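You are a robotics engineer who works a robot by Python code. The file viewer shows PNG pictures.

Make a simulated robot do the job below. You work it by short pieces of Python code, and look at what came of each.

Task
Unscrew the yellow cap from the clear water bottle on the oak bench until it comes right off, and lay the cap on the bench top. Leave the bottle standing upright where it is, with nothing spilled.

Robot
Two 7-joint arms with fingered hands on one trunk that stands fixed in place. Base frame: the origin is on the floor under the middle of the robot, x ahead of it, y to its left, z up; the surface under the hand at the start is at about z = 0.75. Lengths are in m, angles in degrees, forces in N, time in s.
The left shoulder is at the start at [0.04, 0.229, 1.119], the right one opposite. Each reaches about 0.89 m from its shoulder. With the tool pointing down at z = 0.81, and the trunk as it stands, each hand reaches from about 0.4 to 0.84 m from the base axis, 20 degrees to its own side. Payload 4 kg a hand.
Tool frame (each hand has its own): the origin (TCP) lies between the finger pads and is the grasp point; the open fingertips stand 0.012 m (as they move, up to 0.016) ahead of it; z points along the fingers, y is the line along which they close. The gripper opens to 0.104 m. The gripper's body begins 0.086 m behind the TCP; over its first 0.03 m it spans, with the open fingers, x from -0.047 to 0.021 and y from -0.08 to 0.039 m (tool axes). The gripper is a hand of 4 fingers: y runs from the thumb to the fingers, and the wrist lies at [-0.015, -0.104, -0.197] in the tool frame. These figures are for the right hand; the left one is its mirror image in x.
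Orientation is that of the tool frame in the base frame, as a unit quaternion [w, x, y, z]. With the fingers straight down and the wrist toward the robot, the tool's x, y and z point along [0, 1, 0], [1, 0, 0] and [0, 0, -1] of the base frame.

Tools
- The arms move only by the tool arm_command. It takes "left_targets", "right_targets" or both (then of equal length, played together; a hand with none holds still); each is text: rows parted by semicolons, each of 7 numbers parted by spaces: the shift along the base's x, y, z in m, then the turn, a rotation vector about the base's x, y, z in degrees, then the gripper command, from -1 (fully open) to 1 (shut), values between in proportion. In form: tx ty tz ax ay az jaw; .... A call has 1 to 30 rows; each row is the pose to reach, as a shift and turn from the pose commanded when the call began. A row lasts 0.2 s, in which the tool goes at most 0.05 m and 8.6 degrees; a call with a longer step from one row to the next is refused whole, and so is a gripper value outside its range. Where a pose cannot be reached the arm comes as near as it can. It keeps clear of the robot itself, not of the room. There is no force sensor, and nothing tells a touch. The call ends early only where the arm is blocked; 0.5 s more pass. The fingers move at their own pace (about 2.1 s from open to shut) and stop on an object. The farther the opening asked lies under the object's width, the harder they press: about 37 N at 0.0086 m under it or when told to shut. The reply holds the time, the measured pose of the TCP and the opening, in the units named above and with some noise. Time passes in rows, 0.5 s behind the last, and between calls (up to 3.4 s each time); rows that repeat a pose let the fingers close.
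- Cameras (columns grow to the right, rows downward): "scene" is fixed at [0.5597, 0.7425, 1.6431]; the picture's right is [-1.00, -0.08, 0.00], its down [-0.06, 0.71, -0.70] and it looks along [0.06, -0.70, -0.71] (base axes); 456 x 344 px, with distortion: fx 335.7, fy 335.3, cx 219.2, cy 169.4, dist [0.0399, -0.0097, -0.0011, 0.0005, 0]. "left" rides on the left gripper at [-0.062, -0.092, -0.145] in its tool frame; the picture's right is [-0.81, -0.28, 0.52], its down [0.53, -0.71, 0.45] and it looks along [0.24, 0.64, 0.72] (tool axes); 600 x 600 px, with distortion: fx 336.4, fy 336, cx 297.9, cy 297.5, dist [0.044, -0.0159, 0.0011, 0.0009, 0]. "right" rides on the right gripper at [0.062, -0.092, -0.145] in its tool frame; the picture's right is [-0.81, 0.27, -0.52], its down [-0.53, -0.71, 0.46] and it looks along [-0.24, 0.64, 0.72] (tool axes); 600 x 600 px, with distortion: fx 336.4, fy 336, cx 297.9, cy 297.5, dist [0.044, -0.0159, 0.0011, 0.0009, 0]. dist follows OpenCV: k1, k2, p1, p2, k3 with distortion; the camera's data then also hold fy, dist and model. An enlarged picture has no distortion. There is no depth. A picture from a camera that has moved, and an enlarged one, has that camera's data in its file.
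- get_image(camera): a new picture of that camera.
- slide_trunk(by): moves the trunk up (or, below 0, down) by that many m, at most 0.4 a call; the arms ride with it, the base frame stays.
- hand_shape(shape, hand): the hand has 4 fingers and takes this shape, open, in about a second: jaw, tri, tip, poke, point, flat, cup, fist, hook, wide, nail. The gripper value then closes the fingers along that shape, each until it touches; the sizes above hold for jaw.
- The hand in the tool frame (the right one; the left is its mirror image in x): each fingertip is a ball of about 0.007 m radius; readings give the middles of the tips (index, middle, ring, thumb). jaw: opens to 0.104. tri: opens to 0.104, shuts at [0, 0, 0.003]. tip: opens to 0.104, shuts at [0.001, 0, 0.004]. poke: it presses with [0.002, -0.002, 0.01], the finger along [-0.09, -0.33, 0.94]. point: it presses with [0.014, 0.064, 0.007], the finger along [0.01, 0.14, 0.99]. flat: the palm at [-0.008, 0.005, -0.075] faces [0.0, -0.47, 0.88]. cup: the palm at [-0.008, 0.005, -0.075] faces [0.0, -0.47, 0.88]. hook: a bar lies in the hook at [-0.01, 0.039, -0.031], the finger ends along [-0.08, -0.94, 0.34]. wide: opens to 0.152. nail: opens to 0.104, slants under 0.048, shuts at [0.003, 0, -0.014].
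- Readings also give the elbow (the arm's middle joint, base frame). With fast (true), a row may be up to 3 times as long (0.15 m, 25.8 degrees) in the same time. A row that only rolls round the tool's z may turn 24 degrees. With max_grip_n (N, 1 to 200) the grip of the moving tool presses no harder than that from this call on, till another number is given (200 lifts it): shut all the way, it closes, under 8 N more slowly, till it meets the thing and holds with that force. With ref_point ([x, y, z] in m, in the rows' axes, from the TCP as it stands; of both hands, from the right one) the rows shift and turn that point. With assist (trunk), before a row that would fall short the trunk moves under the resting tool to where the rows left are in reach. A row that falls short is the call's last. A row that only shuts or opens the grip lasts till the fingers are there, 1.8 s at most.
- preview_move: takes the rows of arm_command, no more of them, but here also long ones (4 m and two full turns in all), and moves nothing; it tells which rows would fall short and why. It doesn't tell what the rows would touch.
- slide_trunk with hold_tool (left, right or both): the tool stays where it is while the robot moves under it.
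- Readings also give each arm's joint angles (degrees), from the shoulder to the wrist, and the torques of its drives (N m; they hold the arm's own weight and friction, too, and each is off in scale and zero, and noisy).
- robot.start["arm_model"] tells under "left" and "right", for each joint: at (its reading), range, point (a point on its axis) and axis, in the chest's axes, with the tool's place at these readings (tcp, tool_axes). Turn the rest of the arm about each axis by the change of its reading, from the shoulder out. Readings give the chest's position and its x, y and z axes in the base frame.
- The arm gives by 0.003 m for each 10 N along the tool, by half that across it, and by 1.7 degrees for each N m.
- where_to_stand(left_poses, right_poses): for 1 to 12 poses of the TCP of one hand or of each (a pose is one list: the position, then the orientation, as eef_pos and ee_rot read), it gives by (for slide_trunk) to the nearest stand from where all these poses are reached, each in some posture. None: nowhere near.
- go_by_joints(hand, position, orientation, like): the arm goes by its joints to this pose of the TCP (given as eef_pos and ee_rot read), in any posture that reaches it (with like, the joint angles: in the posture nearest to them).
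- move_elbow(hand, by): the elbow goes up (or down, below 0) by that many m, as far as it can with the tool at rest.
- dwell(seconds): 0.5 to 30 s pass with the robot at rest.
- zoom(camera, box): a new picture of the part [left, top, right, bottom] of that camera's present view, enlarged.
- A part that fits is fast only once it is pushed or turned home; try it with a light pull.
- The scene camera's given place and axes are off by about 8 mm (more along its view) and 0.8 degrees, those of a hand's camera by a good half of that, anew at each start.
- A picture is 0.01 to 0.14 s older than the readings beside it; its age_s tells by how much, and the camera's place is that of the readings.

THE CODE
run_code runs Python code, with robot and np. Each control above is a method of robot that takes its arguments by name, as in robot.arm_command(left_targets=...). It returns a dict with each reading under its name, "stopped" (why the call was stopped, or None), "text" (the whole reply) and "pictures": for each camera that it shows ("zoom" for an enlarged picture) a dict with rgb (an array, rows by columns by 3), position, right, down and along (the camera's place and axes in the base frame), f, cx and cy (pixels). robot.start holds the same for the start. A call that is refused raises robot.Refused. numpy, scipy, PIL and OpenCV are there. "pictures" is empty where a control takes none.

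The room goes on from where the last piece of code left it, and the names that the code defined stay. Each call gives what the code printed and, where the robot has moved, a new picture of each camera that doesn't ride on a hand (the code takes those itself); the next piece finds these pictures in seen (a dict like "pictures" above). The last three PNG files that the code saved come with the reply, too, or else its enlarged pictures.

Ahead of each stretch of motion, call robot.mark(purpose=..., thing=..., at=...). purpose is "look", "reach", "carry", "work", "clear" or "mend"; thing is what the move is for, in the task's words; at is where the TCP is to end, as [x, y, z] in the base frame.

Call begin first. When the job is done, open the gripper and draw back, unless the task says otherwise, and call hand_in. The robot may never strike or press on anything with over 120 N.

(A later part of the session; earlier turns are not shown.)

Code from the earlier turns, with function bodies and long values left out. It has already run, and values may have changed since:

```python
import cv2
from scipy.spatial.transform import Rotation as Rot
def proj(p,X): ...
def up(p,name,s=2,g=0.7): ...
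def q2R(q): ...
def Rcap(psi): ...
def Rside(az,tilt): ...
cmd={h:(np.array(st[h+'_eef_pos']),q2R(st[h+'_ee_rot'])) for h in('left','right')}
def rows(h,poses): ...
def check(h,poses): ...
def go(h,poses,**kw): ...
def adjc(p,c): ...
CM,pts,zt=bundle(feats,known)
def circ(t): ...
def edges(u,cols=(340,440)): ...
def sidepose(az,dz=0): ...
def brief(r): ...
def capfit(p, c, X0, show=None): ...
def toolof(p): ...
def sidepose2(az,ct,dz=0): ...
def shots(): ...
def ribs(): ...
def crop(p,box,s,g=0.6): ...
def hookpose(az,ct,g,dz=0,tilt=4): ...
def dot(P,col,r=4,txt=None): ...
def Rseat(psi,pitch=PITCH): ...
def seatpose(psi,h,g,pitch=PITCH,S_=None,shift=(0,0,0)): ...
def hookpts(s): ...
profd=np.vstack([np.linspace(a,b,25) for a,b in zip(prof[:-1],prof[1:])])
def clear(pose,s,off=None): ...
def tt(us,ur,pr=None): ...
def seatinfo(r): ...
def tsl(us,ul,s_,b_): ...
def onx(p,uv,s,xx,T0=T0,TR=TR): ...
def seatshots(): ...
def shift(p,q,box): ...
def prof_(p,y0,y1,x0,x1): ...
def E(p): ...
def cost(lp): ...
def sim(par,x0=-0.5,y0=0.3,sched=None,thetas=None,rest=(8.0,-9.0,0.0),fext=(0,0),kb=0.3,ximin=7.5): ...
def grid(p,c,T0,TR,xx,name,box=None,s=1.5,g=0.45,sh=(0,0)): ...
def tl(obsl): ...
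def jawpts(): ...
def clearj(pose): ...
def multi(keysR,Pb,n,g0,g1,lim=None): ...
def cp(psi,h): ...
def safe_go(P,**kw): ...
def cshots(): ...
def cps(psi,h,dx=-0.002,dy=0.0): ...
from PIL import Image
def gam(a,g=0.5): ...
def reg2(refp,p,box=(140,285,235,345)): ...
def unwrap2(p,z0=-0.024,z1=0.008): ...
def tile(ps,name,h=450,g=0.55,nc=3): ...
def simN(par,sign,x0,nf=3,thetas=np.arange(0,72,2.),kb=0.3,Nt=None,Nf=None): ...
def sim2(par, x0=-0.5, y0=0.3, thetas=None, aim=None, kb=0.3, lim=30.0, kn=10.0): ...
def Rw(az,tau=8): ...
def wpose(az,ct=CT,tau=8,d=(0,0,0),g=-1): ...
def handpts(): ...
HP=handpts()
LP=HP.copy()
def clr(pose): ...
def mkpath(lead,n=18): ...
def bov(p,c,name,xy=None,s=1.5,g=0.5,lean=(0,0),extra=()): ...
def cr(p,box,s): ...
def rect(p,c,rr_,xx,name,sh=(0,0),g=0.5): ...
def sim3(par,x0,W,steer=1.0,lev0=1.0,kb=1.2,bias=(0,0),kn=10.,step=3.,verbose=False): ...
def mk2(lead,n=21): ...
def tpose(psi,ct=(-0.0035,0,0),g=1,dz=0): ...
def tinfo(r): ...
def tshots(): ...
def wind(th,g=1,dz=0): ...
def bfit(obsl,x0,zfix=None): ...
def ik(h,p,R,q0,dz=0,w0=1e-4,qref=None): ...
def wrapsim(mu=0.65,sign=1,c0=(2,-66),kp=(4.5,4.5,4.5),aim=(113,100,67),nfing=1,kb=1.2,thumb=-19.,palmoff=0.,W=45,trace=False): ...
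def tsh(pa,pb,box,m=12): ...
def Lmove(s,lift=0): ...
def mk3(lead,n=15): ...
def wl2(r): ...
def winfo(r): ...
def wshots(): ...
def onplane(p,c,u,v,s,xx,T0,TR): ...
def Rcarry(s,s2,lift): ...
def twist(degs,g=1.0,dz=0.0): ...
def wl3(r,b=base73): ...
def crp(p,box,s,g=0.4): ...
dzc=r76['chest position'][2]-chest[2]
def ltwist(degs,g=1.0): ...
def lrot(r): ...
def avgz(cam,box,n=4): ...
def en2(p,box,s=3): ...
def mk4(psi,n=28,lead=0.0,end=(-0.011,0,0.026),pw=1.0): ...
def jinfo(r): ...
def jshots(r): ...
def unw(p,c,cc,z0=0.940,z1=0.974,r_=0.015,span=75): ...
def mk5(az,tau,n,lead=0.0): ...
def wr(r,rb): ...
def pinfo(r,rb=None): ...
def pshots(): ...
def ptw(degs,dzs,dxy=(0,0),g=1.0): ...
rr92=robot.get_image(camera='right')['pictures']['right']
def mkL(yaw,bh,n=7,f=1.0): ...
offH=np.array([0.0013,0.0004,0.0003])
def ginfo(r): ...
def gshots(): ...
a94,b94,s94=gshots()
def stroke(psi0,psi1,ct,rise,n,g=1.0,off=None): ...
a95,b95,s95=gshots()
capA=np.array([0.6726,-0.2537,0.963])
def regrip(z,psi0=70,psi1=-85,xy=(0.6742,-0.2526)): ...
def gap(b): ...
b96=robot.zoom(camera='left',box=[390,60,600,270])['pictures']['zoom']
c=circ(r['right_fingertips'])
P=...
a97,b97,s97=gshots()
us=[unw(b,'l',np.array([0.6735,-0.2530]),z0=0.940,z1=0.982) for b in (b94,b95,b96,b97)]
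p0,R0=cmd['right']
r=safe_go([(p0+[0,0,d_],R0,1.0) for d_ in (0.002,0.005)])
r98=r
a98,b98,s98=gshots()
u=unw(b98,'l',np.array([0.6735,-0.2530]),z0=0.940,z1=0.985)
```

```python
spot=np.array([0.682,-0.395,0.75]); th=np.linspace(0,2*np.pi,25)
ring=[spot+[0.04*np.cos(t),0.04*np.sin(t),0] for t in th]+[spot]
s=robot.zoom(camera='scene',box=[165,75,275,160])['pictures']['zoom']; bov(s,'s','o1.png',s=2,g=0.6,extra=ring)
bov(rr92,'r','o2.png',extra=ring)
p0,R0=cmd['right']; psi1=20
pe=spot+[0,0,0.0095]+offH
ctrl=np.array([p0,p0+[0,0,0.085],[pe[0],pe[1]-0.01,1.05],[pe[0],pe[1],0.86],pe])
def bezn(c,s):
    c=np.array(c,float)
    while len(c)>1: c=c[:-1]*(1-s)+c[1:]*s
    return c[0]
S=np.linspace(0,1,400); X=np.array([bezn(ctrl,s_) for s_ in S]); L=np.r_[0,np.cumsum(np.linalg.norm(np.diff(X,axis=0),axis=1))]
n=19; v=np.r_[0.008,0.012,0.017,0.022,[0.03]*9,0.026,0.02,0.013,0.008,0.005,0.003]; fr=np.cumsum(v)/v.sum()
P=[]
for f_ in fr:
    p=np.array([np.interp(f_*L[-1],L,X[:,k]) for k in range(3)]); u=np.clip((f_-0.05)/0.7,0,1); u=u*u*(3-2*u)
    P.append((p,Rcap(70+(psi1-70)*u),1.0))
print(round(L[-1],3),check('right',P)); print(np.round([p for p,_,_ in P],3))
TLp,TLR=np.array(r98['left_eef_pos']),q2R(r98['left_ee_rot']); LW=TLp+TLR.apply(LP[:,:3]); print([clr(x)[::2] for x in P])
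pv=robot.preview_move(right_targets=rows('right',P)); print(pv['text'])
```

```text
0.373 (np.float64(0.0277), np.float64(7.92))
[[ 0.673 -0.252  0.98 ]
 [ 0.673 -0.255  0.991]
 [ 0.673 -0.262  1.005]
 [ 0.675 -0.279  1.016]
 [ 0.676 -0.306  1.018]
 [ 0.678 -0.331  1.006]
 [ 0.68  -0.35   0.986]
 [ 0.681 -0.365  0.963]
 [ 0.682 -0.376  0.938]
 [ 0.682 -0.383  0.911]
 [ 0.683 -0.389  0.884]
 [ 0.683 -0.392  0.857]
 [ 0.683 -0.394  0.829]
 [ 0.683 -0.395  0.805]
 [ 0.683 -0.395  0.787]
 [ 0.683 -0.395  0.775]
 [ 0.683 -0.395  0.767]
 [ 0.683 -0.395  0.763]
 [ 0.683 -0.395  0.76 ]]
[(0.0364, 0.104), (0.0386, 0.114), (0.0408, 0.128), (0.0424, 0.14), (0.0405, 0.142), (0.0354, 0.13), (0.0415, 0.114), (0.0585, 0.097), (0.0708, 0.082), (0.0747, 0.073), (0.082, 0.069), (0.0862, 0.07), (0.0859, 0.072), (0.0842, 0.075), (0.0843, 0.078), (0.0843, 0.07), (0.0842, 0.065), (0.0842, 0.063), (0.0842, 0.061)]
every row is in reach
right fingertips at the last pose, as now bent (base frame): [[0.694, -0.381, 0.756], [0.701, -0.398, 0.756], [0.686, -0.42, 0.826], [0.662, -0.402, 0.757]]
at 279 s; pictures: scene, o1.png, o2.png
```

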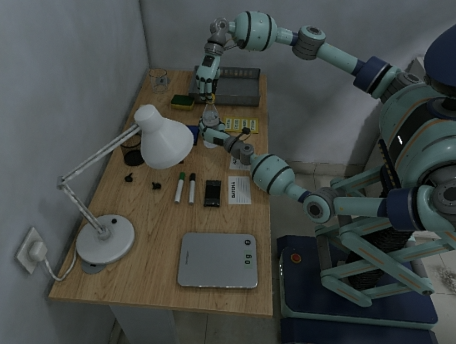

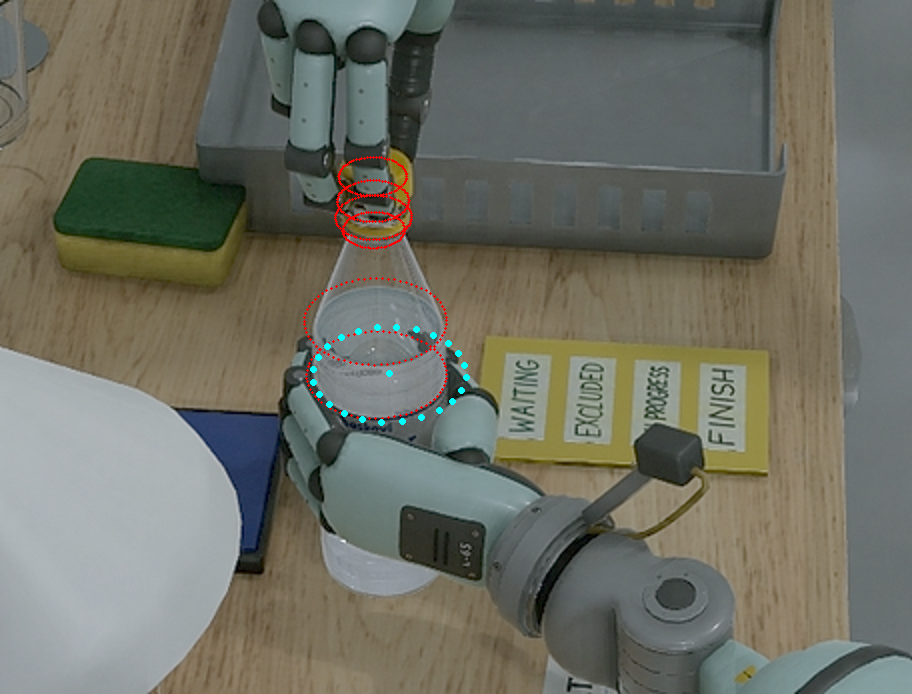

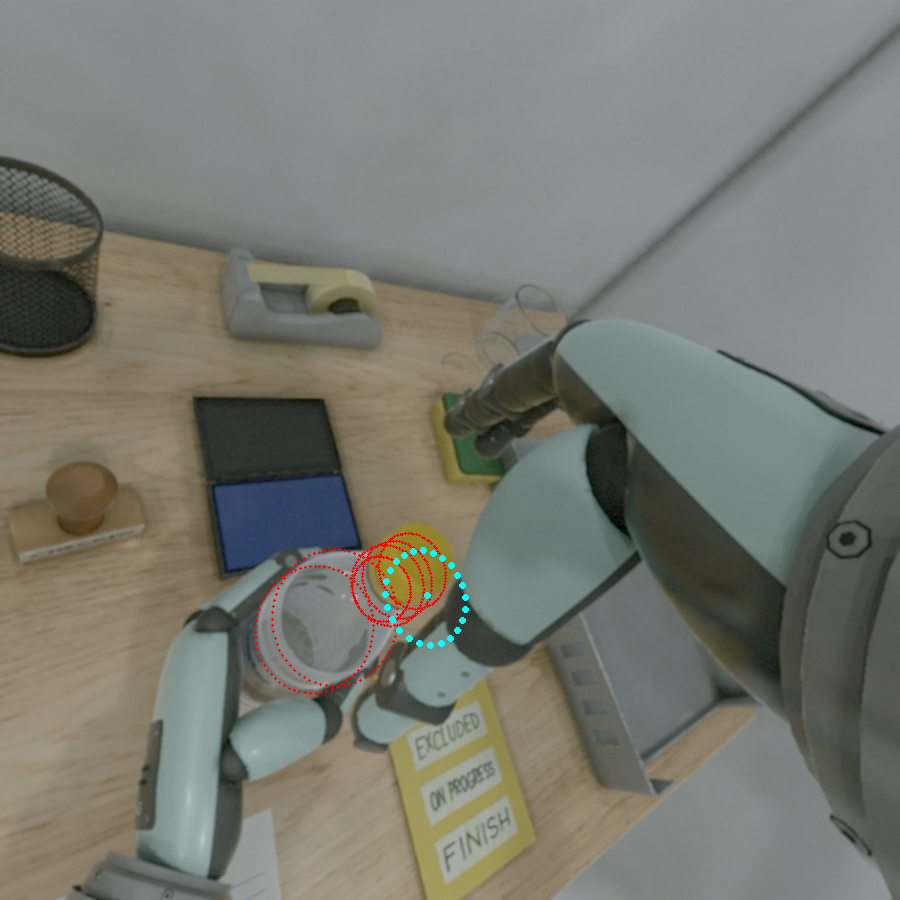

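```python
spot=np.array([0.712,-0.403,0.75]); pe=spot+[0,0,0.0098]+offH
ctrl=np.array([p0,p0+[0,0,0.085],[pe[0],pe[1]-0.01,1.04],[pe[0],pe[1],0.86],pe])
X=np.array([bezn(ctrl,s_) for s_ in S]); L=np.r_[0,np.cumsum(np.linalg.norm(np.diff(X,axis=0),axis=1))]
P=[]
for f_ in fr:
    p=np.array([np.interp(f_*L[-1],L,X[:,k]) for k in range(3)]); u=np.clip((f_-0.05)/0.7,0,1); u=u*u*(3-2*u)
    P.append((p,Rcap(70+(psi1-70)*u),1.0))
print(check('right',P),np.round([p for p,_,_ in P[:3]],4),min(clr(x)[0] for x in P),min(clr(x)[2] for x in P))
pv=robot.preview_move(right_targets=rows('right',P)); print(pv['text'])
if 'every row is in reach' in pv['text']:
    robot.mark(purpose='carry',thing='yellow cap',at=[float(v) for v in np.round(pe-offH,4)])
    r=safe_go(P); r99=r; ginfo(r)
    a99=robot.zoom(camera='right',box=[200,260,400,460])['pictures']['zoom']; l99=robot.get_image(camera='left')['pictures']['left']; s99=robot.zoom(camera='scene',box=[165,75,275,160])['pictures']['zoom']
    up(a99,'o1.png',1.5,0.5); up(l99,'o2.png',1.5,0.5); up(s99,'o3.png',2,0.6)
```

```text
(np.float64(0.028), np.float64(7.92)) [[ 0.6728 -0.2522  0.9805]
 [ 0.6735 -0.255   0.9913]
 [ 0.6756 -0.2633  1.0045]] 0.0365 0.056
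every row is in reach
right fingertips at the last pose, as now bent (base frame): [[0.724, -0.389, 0.756], [0.731, -0.406, 0.756], [0.716, -0.428, 0.826], [0.692, -0.41, 0.757]]
t: 283.3
left_eef_pos: [0.6779, -0.2885, 0.8483]
left_ee_rot: [0.576, 0.431, 0.539, -0.438]
left_grip_width: 0.0281
left_shape: jaw
left_fingertips: [[-0.0063, 0.0193, 0.0013], [0.0104, 0.0097, 0.0016], [0.0269, 0.0145, -0.003], [0.0004, -0.0172, -0.0001]]
left_joint angles: [46.1, -21.1, -40.1, 46.8, -63.7, -4.4, 169.3]
left_joint torques: [19.0, -11.86, 3.42, 6.94, -0.07, 0.1, -0.31]
left_elbow: [0.2824, 0.0866, 0.835]
right_eef_pos: [0.7131, -0.4019, 0.7615]
right_ee_rot: [0.002, 0.576, 0.817, -0.001]
right_grip_width: 0.0214
right_shape: tri
right_fingertips: [[0.0084, 0.0156, 0.0044], [-0.0084, 0.0171, 0.0039], [-0.0245, -0.0038, -0.0659], [0.001, -0.0209, 0.0031]]
right_joint angles: [90.4, 47.3, -105.3, 55.7, 109.6, -41.0, -18.2]
right_joint torques: [18.28, 0.47, 5.5, -0.8, 0.03, 0.41, 0.1]
right_elbow: [0.2962, -0.461, 1.0293]
right joints allow a turn about the tool's z of: [100.0, -20.0]
trunk travel left (down, up): [-0.241, 0.266]
chest position: [0.0128, 0.0002, 1.0361]
chest axes: [[0.9999, 0.0, -0.0135], [0.0, 1.0, 0.0], [0.0135, 0.0, 0.9999]]
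tips [[8.4, 15.6, 4.4], [-8.4, 17.1, 3.9], [1.0, -20.9, 3.1]] circ (array([-0.0016, -0.0014]), 0.0197, array([ 60., 110., -82.])) centre [ 0.7123 -0.4039  0.7585]
R cmd-meas-off [-1.1 -1.1 -1.7] R rot err [-0.23 -0.12 -0.37] L pos [0.6779, -0.2885, 0.8483] L rot [-0.66 -0.75  0.13]
at 283 s; pictures: scene, o1.png, o2.png, o3.png
```

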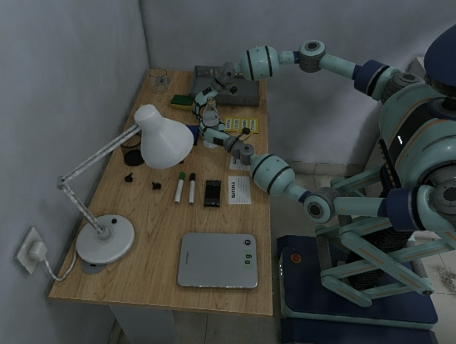

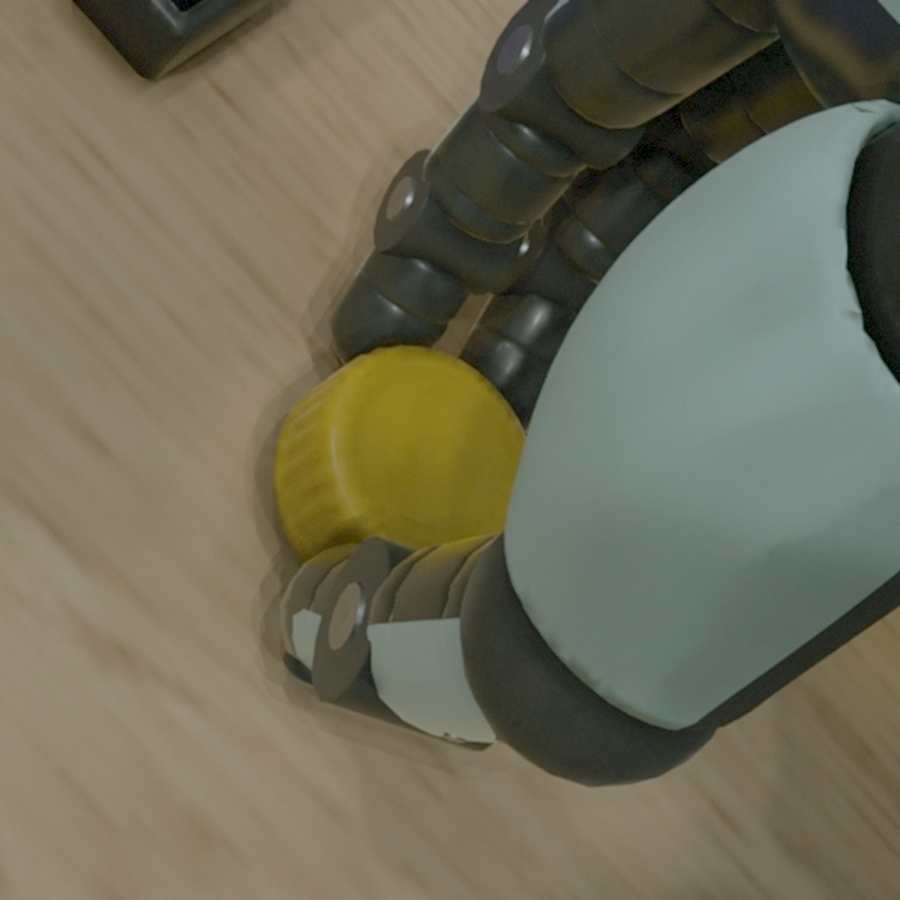

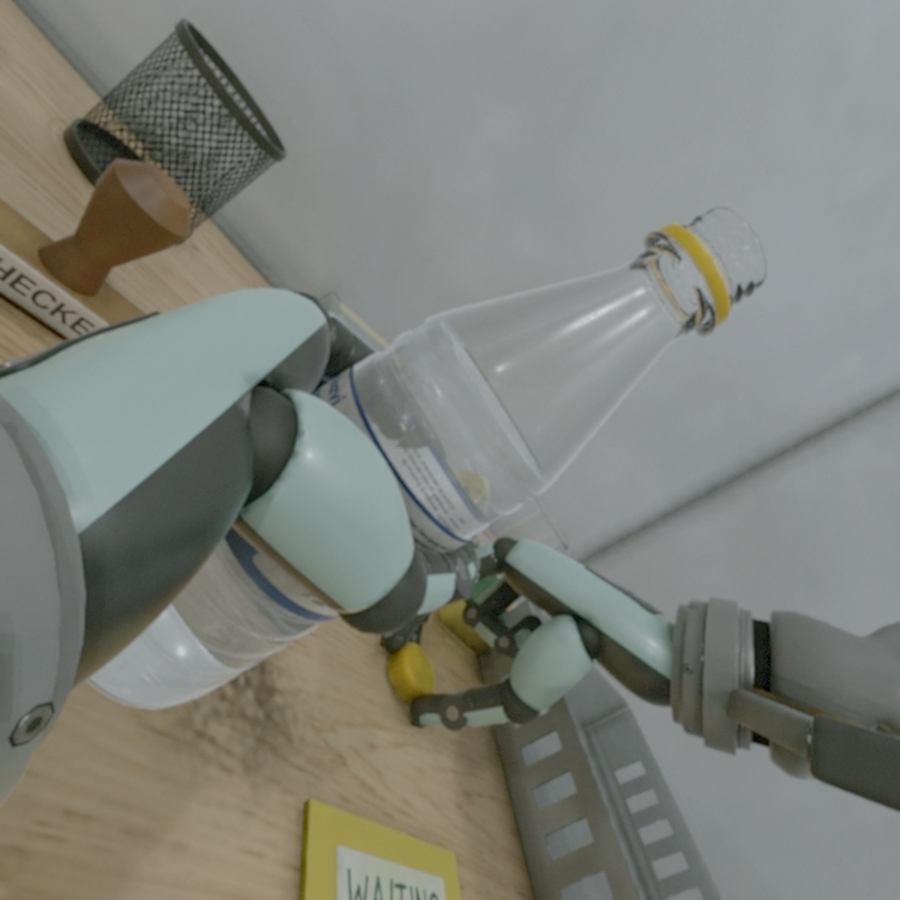

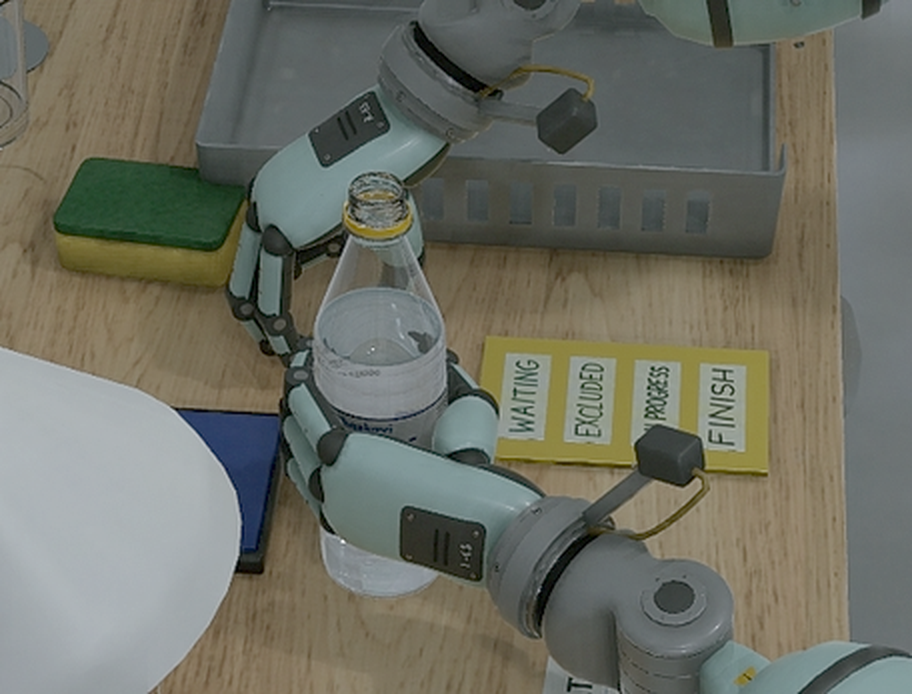

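```python
z=robot.zoom(camera='left',box=[225,400,325,500])['pictures']['zoom']; up(z,'o1.png',1.5,0.55)
```

```text
at 283 s; pictures: o1.png
```

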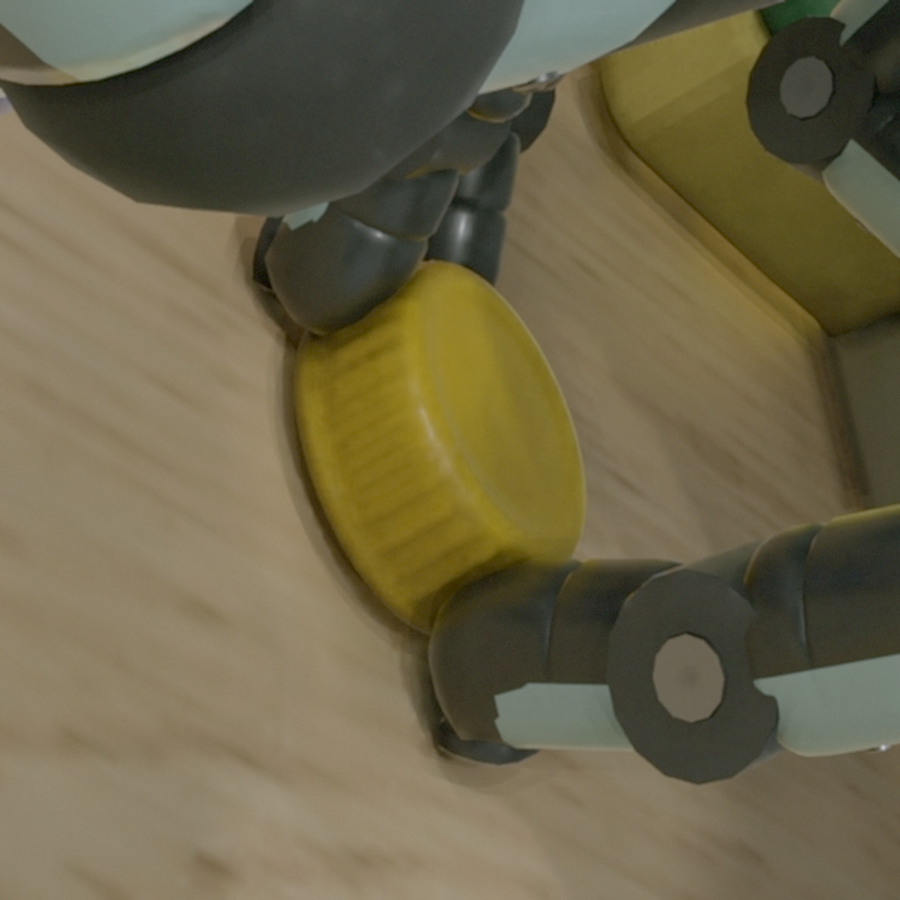

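```python
p0,R0=cmd['right']; pL,RL=cmd['left']
pe=np.array([0.60,-0.43,0.98]); ctrl=np.array([p0+[0,0,0.002],p0+[0,0,0.13],[0.68,-0.415,0.96],pe])
P=[(p0+[0,0,0.001],R0,0.1),(p0+[0,0,0.002],R0,-0.2),(p0+[0,0,0.002],R0,-0.2),(p0+[0,0,0.004],R0,-0.2)]
for s_ in (0.03,0.09,0.17,0.27,0.39,0.53,0.67,0.8,0.9,0.97,1.0): P.append((bezn(ctrl,s_),Rcap(20-15*s_),max(-1,-0.2-1.6*max(0,s_-0.2))))
gl=[1.0]*4+[0.4,0.2,0.0,-0.2,-0.4,-0.6,-0.8,-1,-1,-1,-1]
PL=[(pL,RL,g_) for g_ in gl]
print(len(P),len(PL),check('right',P),min(clr(x)[0] for x in P),min(clr(x)[2] for x in P))
pv=robot.preview_move(right_targets=rows('right',P),left_targets=rows('left',PL)); print(pv['text'])
if 'every row is in reach' in pv['text']:
    robot.mark(purpose='clear',thing='yellow cap',at=[float(v) for v in pe])
    r=safe_go(P,left_targets=rows('left',PL),max_grip_n=8); r100=r
    l100=robot.get_image(camera='left')['pictures']['left']; rr100=robot.get_image(camera='right')['pictures']['right']; s100=robot.zoom(camera='scene',box=[165,75,275,160])['pictures']['zoom']
    up(rr100,'o1.png',1.5,0.5); bov(l100,'l','o2.png'); up(s100,'o3.png',2,0.6)
```

```text
15 15 (np.float64(0.0352), np.float64(2.1)) 0.0814 0.057
every row is in reach
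left fingertips at the last pose, as now bent (base frame): [[0.698, -0.286, 0.855], [0.689, -0.289, 0.839], [0.693, -0.284, 0.822], [0.663, -0.294, 0.848]]
right fingertips at the last pose, as now bent (base frame): [[0.614, -0.42, 0.976], [0.616, -0.438, 0.976], [0.597, -0.456, 1.046], [0.578, -0.431, 0.977]]
t: 287.4
left_eef_pos: [0.6791, -0.2891, 0.8476]
left_ee_rot: [0.574, 0.433, 0.541, -0.438]
left_grip_width: 0.099
left_shape: jaw
left_fingertips: [[-0.0063, 0.059, 0.0028], [0.0108, 0.0592, 0.0034], [0.0281, 0.0593, -0.0005], [0.0006, -0.0593, 0.0021]]
left_joint angles: [45.8, -21.8, -38.5, 46.0, -65.2, -3.6, 169.0]
left_joint torques: [17.98, -11.14, 2.93, 5.67, 0.03, -0.06, -0.3]
left_elbow: [0.2777, 0.0836, 0.8352]
right_eef_pos: [0.5975, -0.4316, 0.9791]
right_ee_rot: [0.006, 0.676, 0.737, -0.002]
right_grip_width: 0.1021
right_shape: tri
right_fingertips: [[0.0092, 0.0582, 0.0029], [-0.0083, 0.059, 0.004], [-0.0249, -0.0075, -0.0554], [-0.0004, -0.0591, 0.0018]]
right_joint angles: [123.4, 67.1, -110.3, 89.1, 91.0, -64.5, 17.3]
right_joint torques: [14.43, -7.5, 7.84, -1.11, -0.13, 0.61, 0.0]
right_elbow: [0.1811, -0.5365, 1.1165]
left joints allow a turn about the tool's z of: [0.0, 0.0]
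right joints allow a turn about the tool's z of: [140.0, -80.0]
trunk travel left (down, up): [-0.241, 0.266]
chest position: [0.0154, 0.0004, 1.0377]
chest axes: [[0.9999, 0.0, -0.0136], [0.0, 1.0, 0.0001], [0.0136, -0.0001, 0.9999]]
at 287 s; pictures: scene, o1.png, o2.png, o3.png
```

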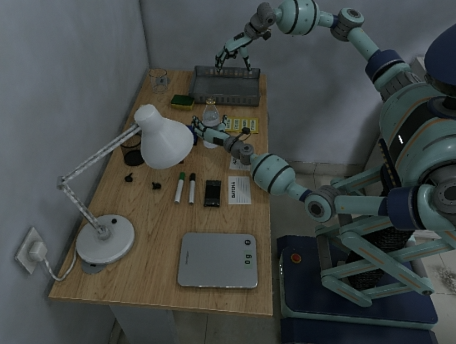

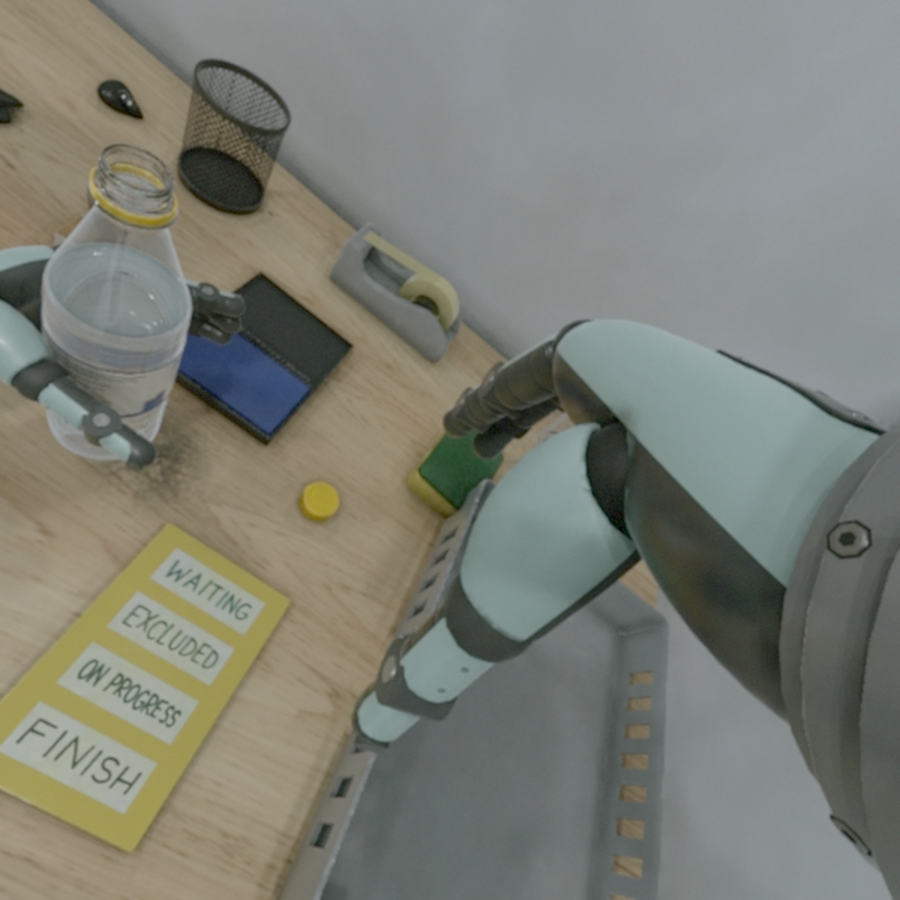

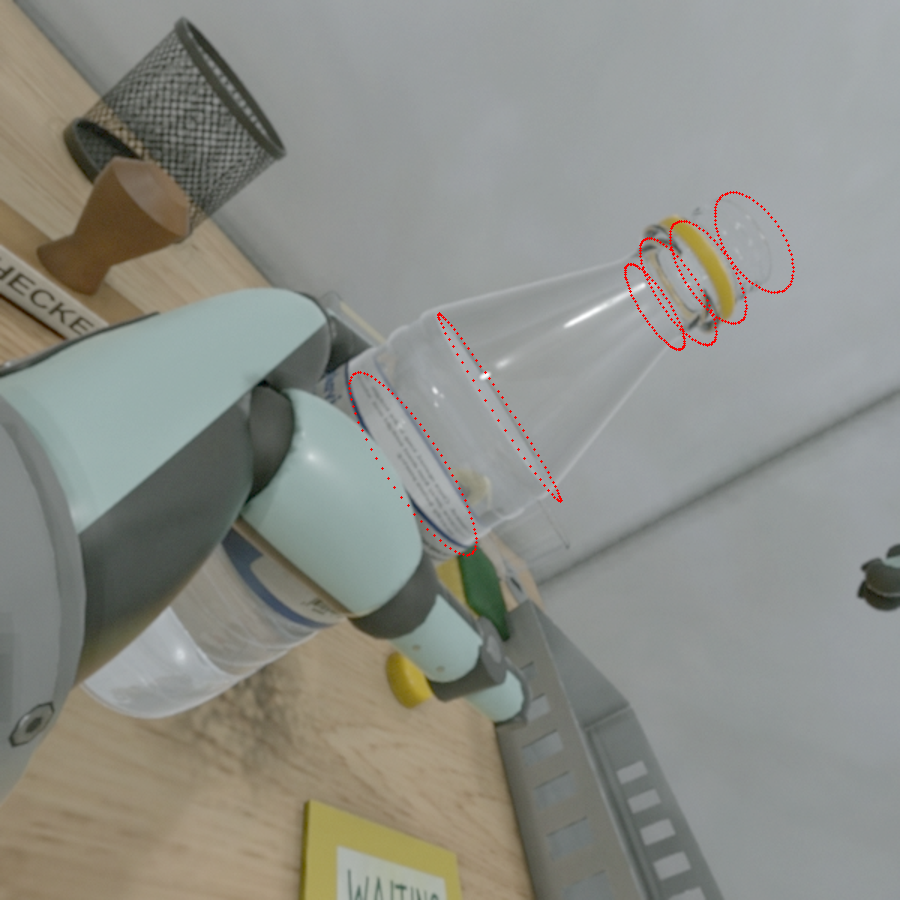

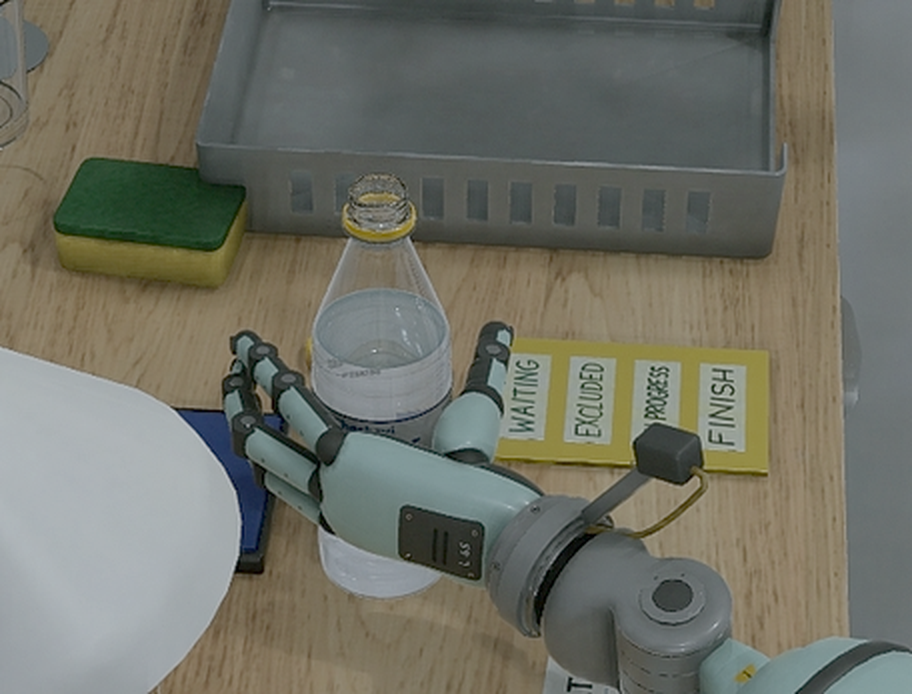

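```python
pL,RL=cmd['left']; zt=RL.apply([0,0,1]); zt[2]=0; zt/=np.linalg.norm(zt)
ctrl=np.array([pL,pL-0.09*zt,pL-0.135*zt+[0,0,0.01],pL-0.17*zt+[-0.03,0,0.09]])
Rend=Rside(-72,8); rve=(Rend*RL.inv()).as_rotvec(); PL=[]
for s_ in (0.02,0.06,0.12,0.2,0.3,0.41,0.53,0.65,0.77,0.88,0.96,1.0):
    u=np.clip((s_-0.05)/0.95,0,1); PL.append((bezn(ctrl,s_),Rot.from_rotvec(rve*u)*RL,-1.0))
print(check('left',PL),np.round([p for p,_,_ in PL],3).tolist())
# clearance of the open left hand to the bottle
bx=np.array([0.6715,-0.251]); Hm=HP.copy(); Hm[:,0]*=-1
for p,R,_ in PL[:8]:
    X=p-np.array([0.0016,0.0,-0.0005])+R.apply(Hm[:,:3]); rz=np.c_[np.linalg.norm(X[:,:2]-bx,axis=1),X[:,2]]
    print(round(float((np.linalg.norm(rz[:,None]-profd[None],axis=2).min(1)-Hm[:,3]).min()),4),round(float((np.linalg.norm(X[:,:2]-[0.78,-0.16],axis=1)-Hm[:,3]).min()),3),end=' | ')
q=np.array(r100['left_joint angles'])
for p,R,_ in PL[::2]:
    q,e=ik('left',p,R,q,dzc); print(np.round(q),round(e,1))
pv=robot.preview_move(left_targets=rows('left',PL)); print(pv['text'])
```

```text
(np.float64(0.0249), np.float64(1.35)) [[0.679, -0.284, 0.848], [0.677, -0.274, 0.848], [0.673, -0.26, 0.849], [0.669, -0.242, 0.85], [0.663, -0.221, 0.852], [0.657, -0.201, 0.857], [0.65, -0.182, 0.865], [0.641, -0.165, 0.877], [0.632, -0.15, 0.893], [0.622, -0.137, 0.912], [0.614, -0.128, 0.929], [0.61, -0.124, 0.938]]
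0.0003 0.084 | 0.0053 0.083 | 0.0118 0.078 | 0.0165 0.072 | 0.0225 0.067 | 0.034 0.064 | 0.0481 0.067 | 0.0623 0.075 | [ 48. -21. -40.  43. -63.  -3. 170.] 1.2
[ 50. -12. -54.  53. -46. -11. 168.] 0.0
[ 52.  -1. -64.  66. -31. -19. 164.] 0.0
[ 55.   8. -69.  79. -20. -27. 160.] 0.0
[ 59.  15. -73.  91. -11. -35. 156.] 0.0
[ 64.  20. -74. 100.  -3. -42. 153.] 0.0
every row is in reach
left fingertips at the last pose, as now bent (base frame): [[0.666, -0.11, 0.944], [0.665, -0.109, 0.927], [0.663, -0.103, 0.911], [0.553, -0.145, 0.938]]
at 287 s; pictures: scene
```

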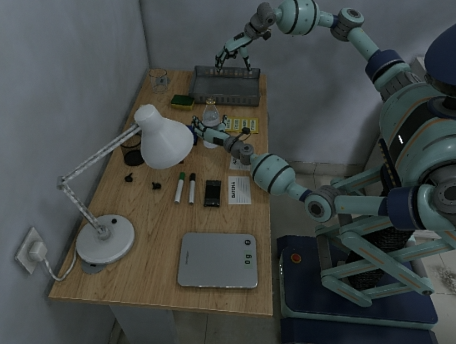

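```python
robot.mark(purpose='clear',thing='clear water bottle',at=[float(v) for v in np.round(PL[-1][0],4)])
r=go('left',PL); r101=r
l101=robot.get_image(camera='left')['pictures']['left']; rr101=robot.get_image(camera='right')['pictures']['right']; s101=robot.zoom(camera='scene',box=[165,75,275,160])['pictures']['zoom']
up(rr101,'o1.png',1.5,0.5); up(l101,'o2.png',1.5,0.5); up(s101,'o3.png',2,0.6)
```

```text
t: 290.4
left_eef_pos: [0.6081, -0.1244, 0.9388]
left_ee_rot: [0.531, 0.443, 0.611, -0.385]
left_grip_width: 0.099
left_shape: jaw
left_fingertips: [[-0.0063, 0.059, 0.0028], [0.0108, 0.0592, 0.0034], [0.0281, 0.0593, -0.0005], [0.0006, -0.0593, 0.0021]]
left_joint angles: [59.7, 19.9, -67.4, 105.3, 0.3, -46.7, 144.6]
left_joint torques: [17.81, -3.67, 8.73, 1.86, -0.59, 0.31, -0.31]
left_elbow: [0.3351, 0.3191, 0.8795]
right_eef_pos: [0.5972, -0.4314, 0.9786]
right_ee_rot: [0.006, 0.676, 0.737, -0.002]
right_grip_width: 0.1021
right_shape: tri
right_fingertips: [[0.0092, 0.0582, 0.0029], [-0.0083, 0.059, 0.004], [-0.0249, -0.0075, -0.0554], [-0.0004, -0.0591, 0.0018]]
right_joint angles: [123.5, 67.1, -110.3, 89.1, 91.0, -64.6, 17.3]
right_joint torques: [14.28, -7.83, 8.14, -1.51, -0.15, 0.58, 0.06]
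right_elbow: [0.1773, -0.5344, 1.1173]
left joints allow a turn about the tool's z of: [340.0, -130.0]
trunk travel left (down, up): [-0.241, 0.266]
chest position: [0.0146, -0.0014, 1.0357]
chest axes: [[0.9999, 0.0, -0.0136], [0.0, 1.0, 0.0001], [0.0136, -0.0001, 0.9999]]
at 290 s; pictures: scene, o1.png, o2.png, o3.png
```

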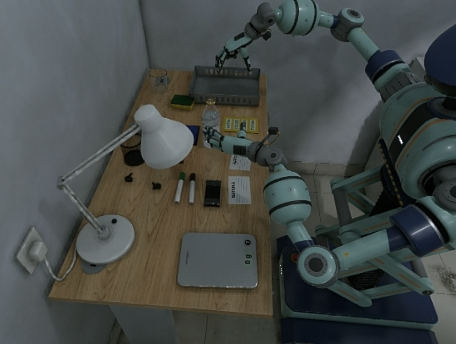

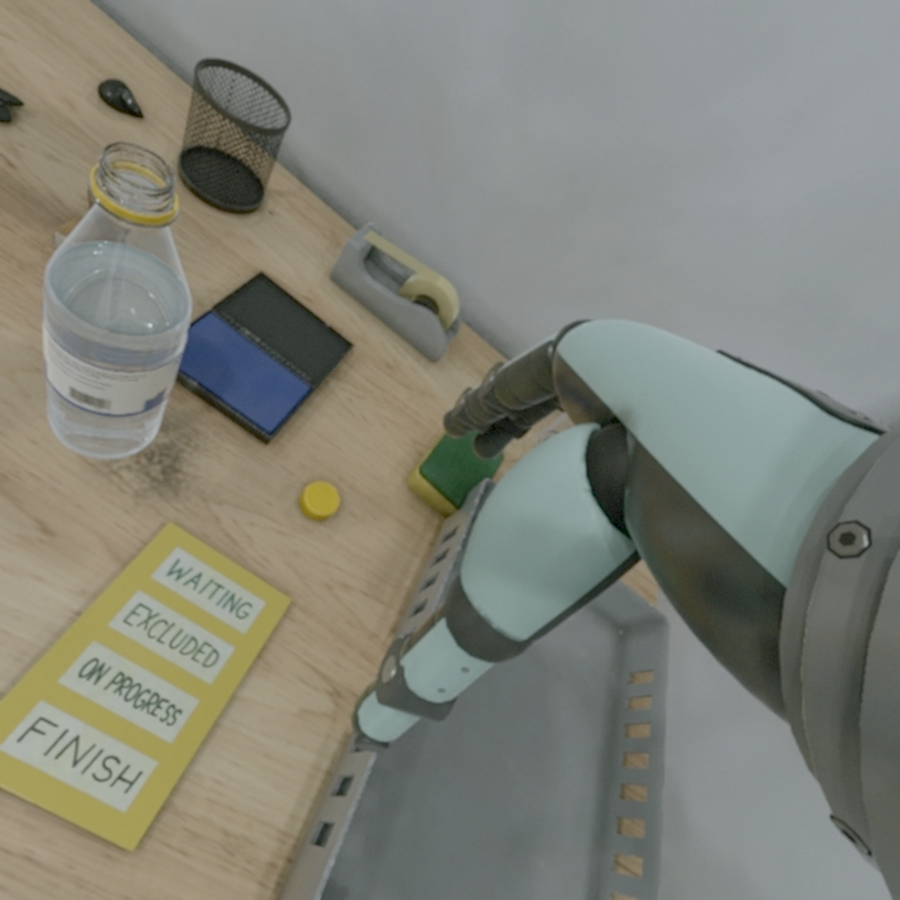

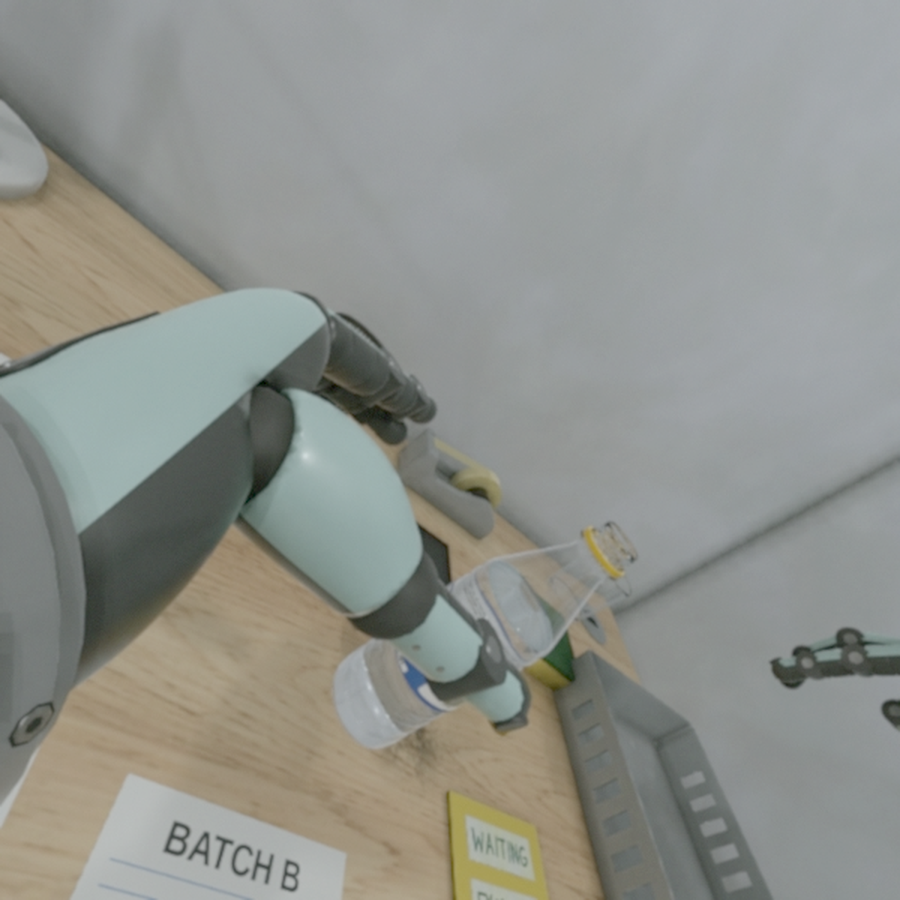

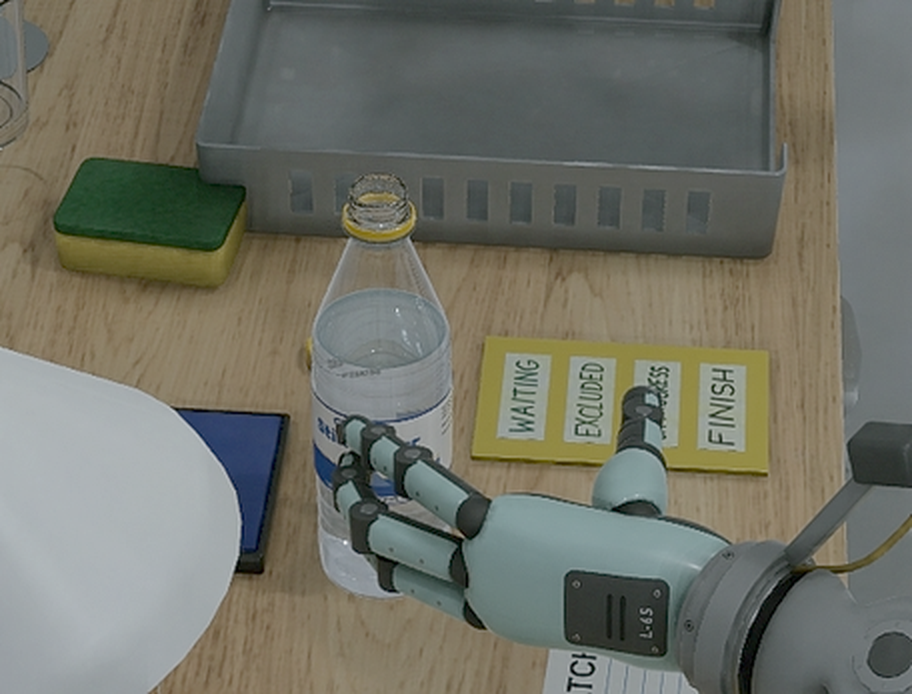

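```python
s0=robot.start['pictures']['scene']; s1=robot.get_image(camera='scene')['pictures']['scene']
f=lambda p,b,k:cv2.resize(gam(p['rgb'][b[1]:b[3],b[0]:b[2]],0.6),None,fx=k,fy=k,interpolation=cv2.INTER_CUBIC)
Image.fromarray(np.hstack([f(s0,(50,55,280,300),3.3),f(s1,(50,55,280,300),3.3)])).save('o1.png')
cands=[(k,v) for k,v in list(globals().items()) if isinstance(v,dict) and 'rgb' in v and 'position' in v and np.allclose(v['position'],s0['position'],atol=1e-3) and v['f']>800]
print([(k,round(v['f']),v['rgb'].shape[:2]) for k,v in cands][:14])
def rect(p,w=0.05,z0=0.73,z1=0.99,c=(0.673,-0.254)):
    q=adjc(p,CM['s']); xs=np.linspace(c[0]+w,c[0]-w,300); zs=np.linspace(z1,z0,640); X,Z=np.meshgrid(xs,zs)
    uv=proj(q,np.c_[X.ravel(),np.full(X.size,c[1]),Z.ravel()]).reshape(X.shape+(2,)).astype(np.float32)
    return gam(cv2.remap(np.asarray(p['rgb']).astype(np.uint8),uv[...,0],uv[...,1],cv2.INTER_CUBIC),0.6)
Image.fromarray(np.hstack([rect(v) for k,v in cands[:2]]+[rect(s100),rect(s101)])).save('o2.png')
oR=(rr101,'r',1.5,[(48,420),(62,445),(100,459),(140,449),(163,415),(180,365),(191,305),(43,300),(44,360),(75,225),(178,255)])
oL=(l101,'l',1.5,[(333,685),(345,725),(375,748),(400,740),(350,655),(500,558),(560,543),(560,637),(590,598)])
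x2=bfit([oR,oL],[0.672,-0.251,0.75,0,0]); print('off home',np.round((x2[:2]-[0.6745,-0.257])*1e3,1),'lean',round(np.degrees(np.hypot(x2[3],x2[4])),1))
```

```text
[('z1', 834, (347, 456)), ('zs', 1795, (347, 456)), ('s2', 1108, (347, 456)), ('s', 1374, (347, 456)), ('sz', 2492, (347, 456)), ('s16', 1558, (347, 456)), ('s17', 1558, (347, 456)), ('sa', 2555, (347, 456)), ('sb', 2555, (347, 456)), ('s18', 1300, (347, 456)), ('s19', 2559, (347, 456)), ('s21', 2129, (347, 456)), ('s22', 2129, (347, 456)), ('s23', 2129, (347, 456))]
[ 0.6691 -0.2495  0.7488  0.0182 -0.0042] [ 0.8  2.2  2.6  1.2  2.1  3.3  0.6  1.6  1.9  0.9  0.5  2.5 -1.8 -0.6 -0.3  3.1  0.8  1.6  0.7  1.4 -0.5]
off home [-5.4  7.5] lean 1.1
at 290 s; pictures: o1.png, o2.png
```

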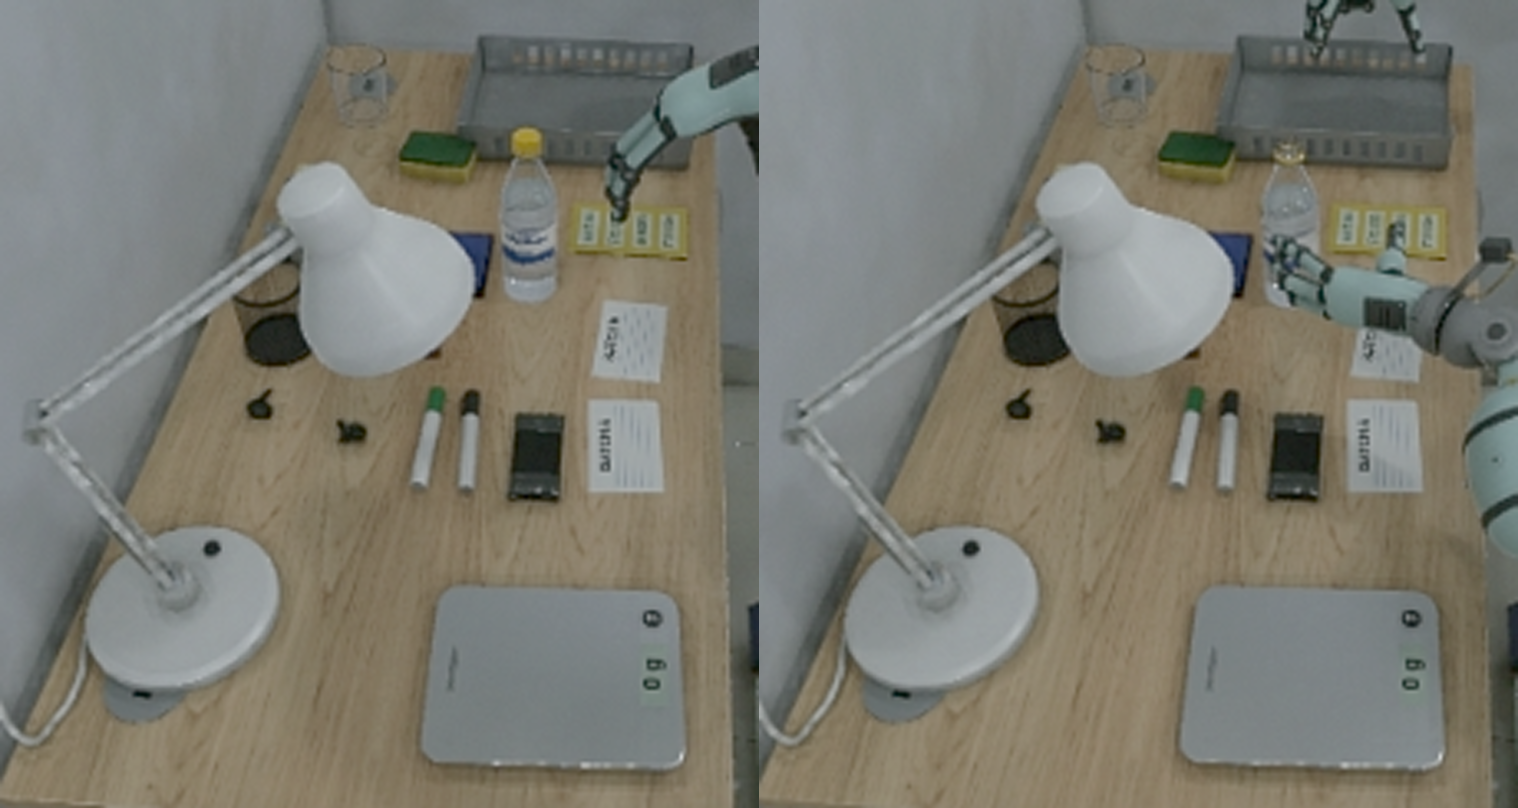

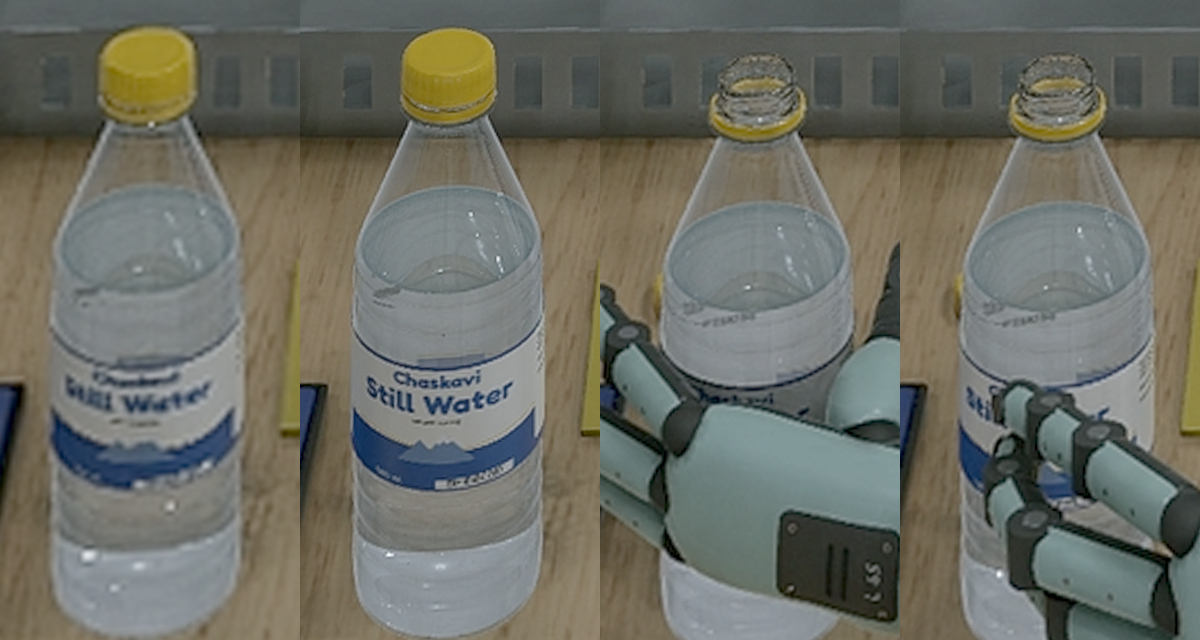

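Request:
hand_in()

```text
Handed in.
```

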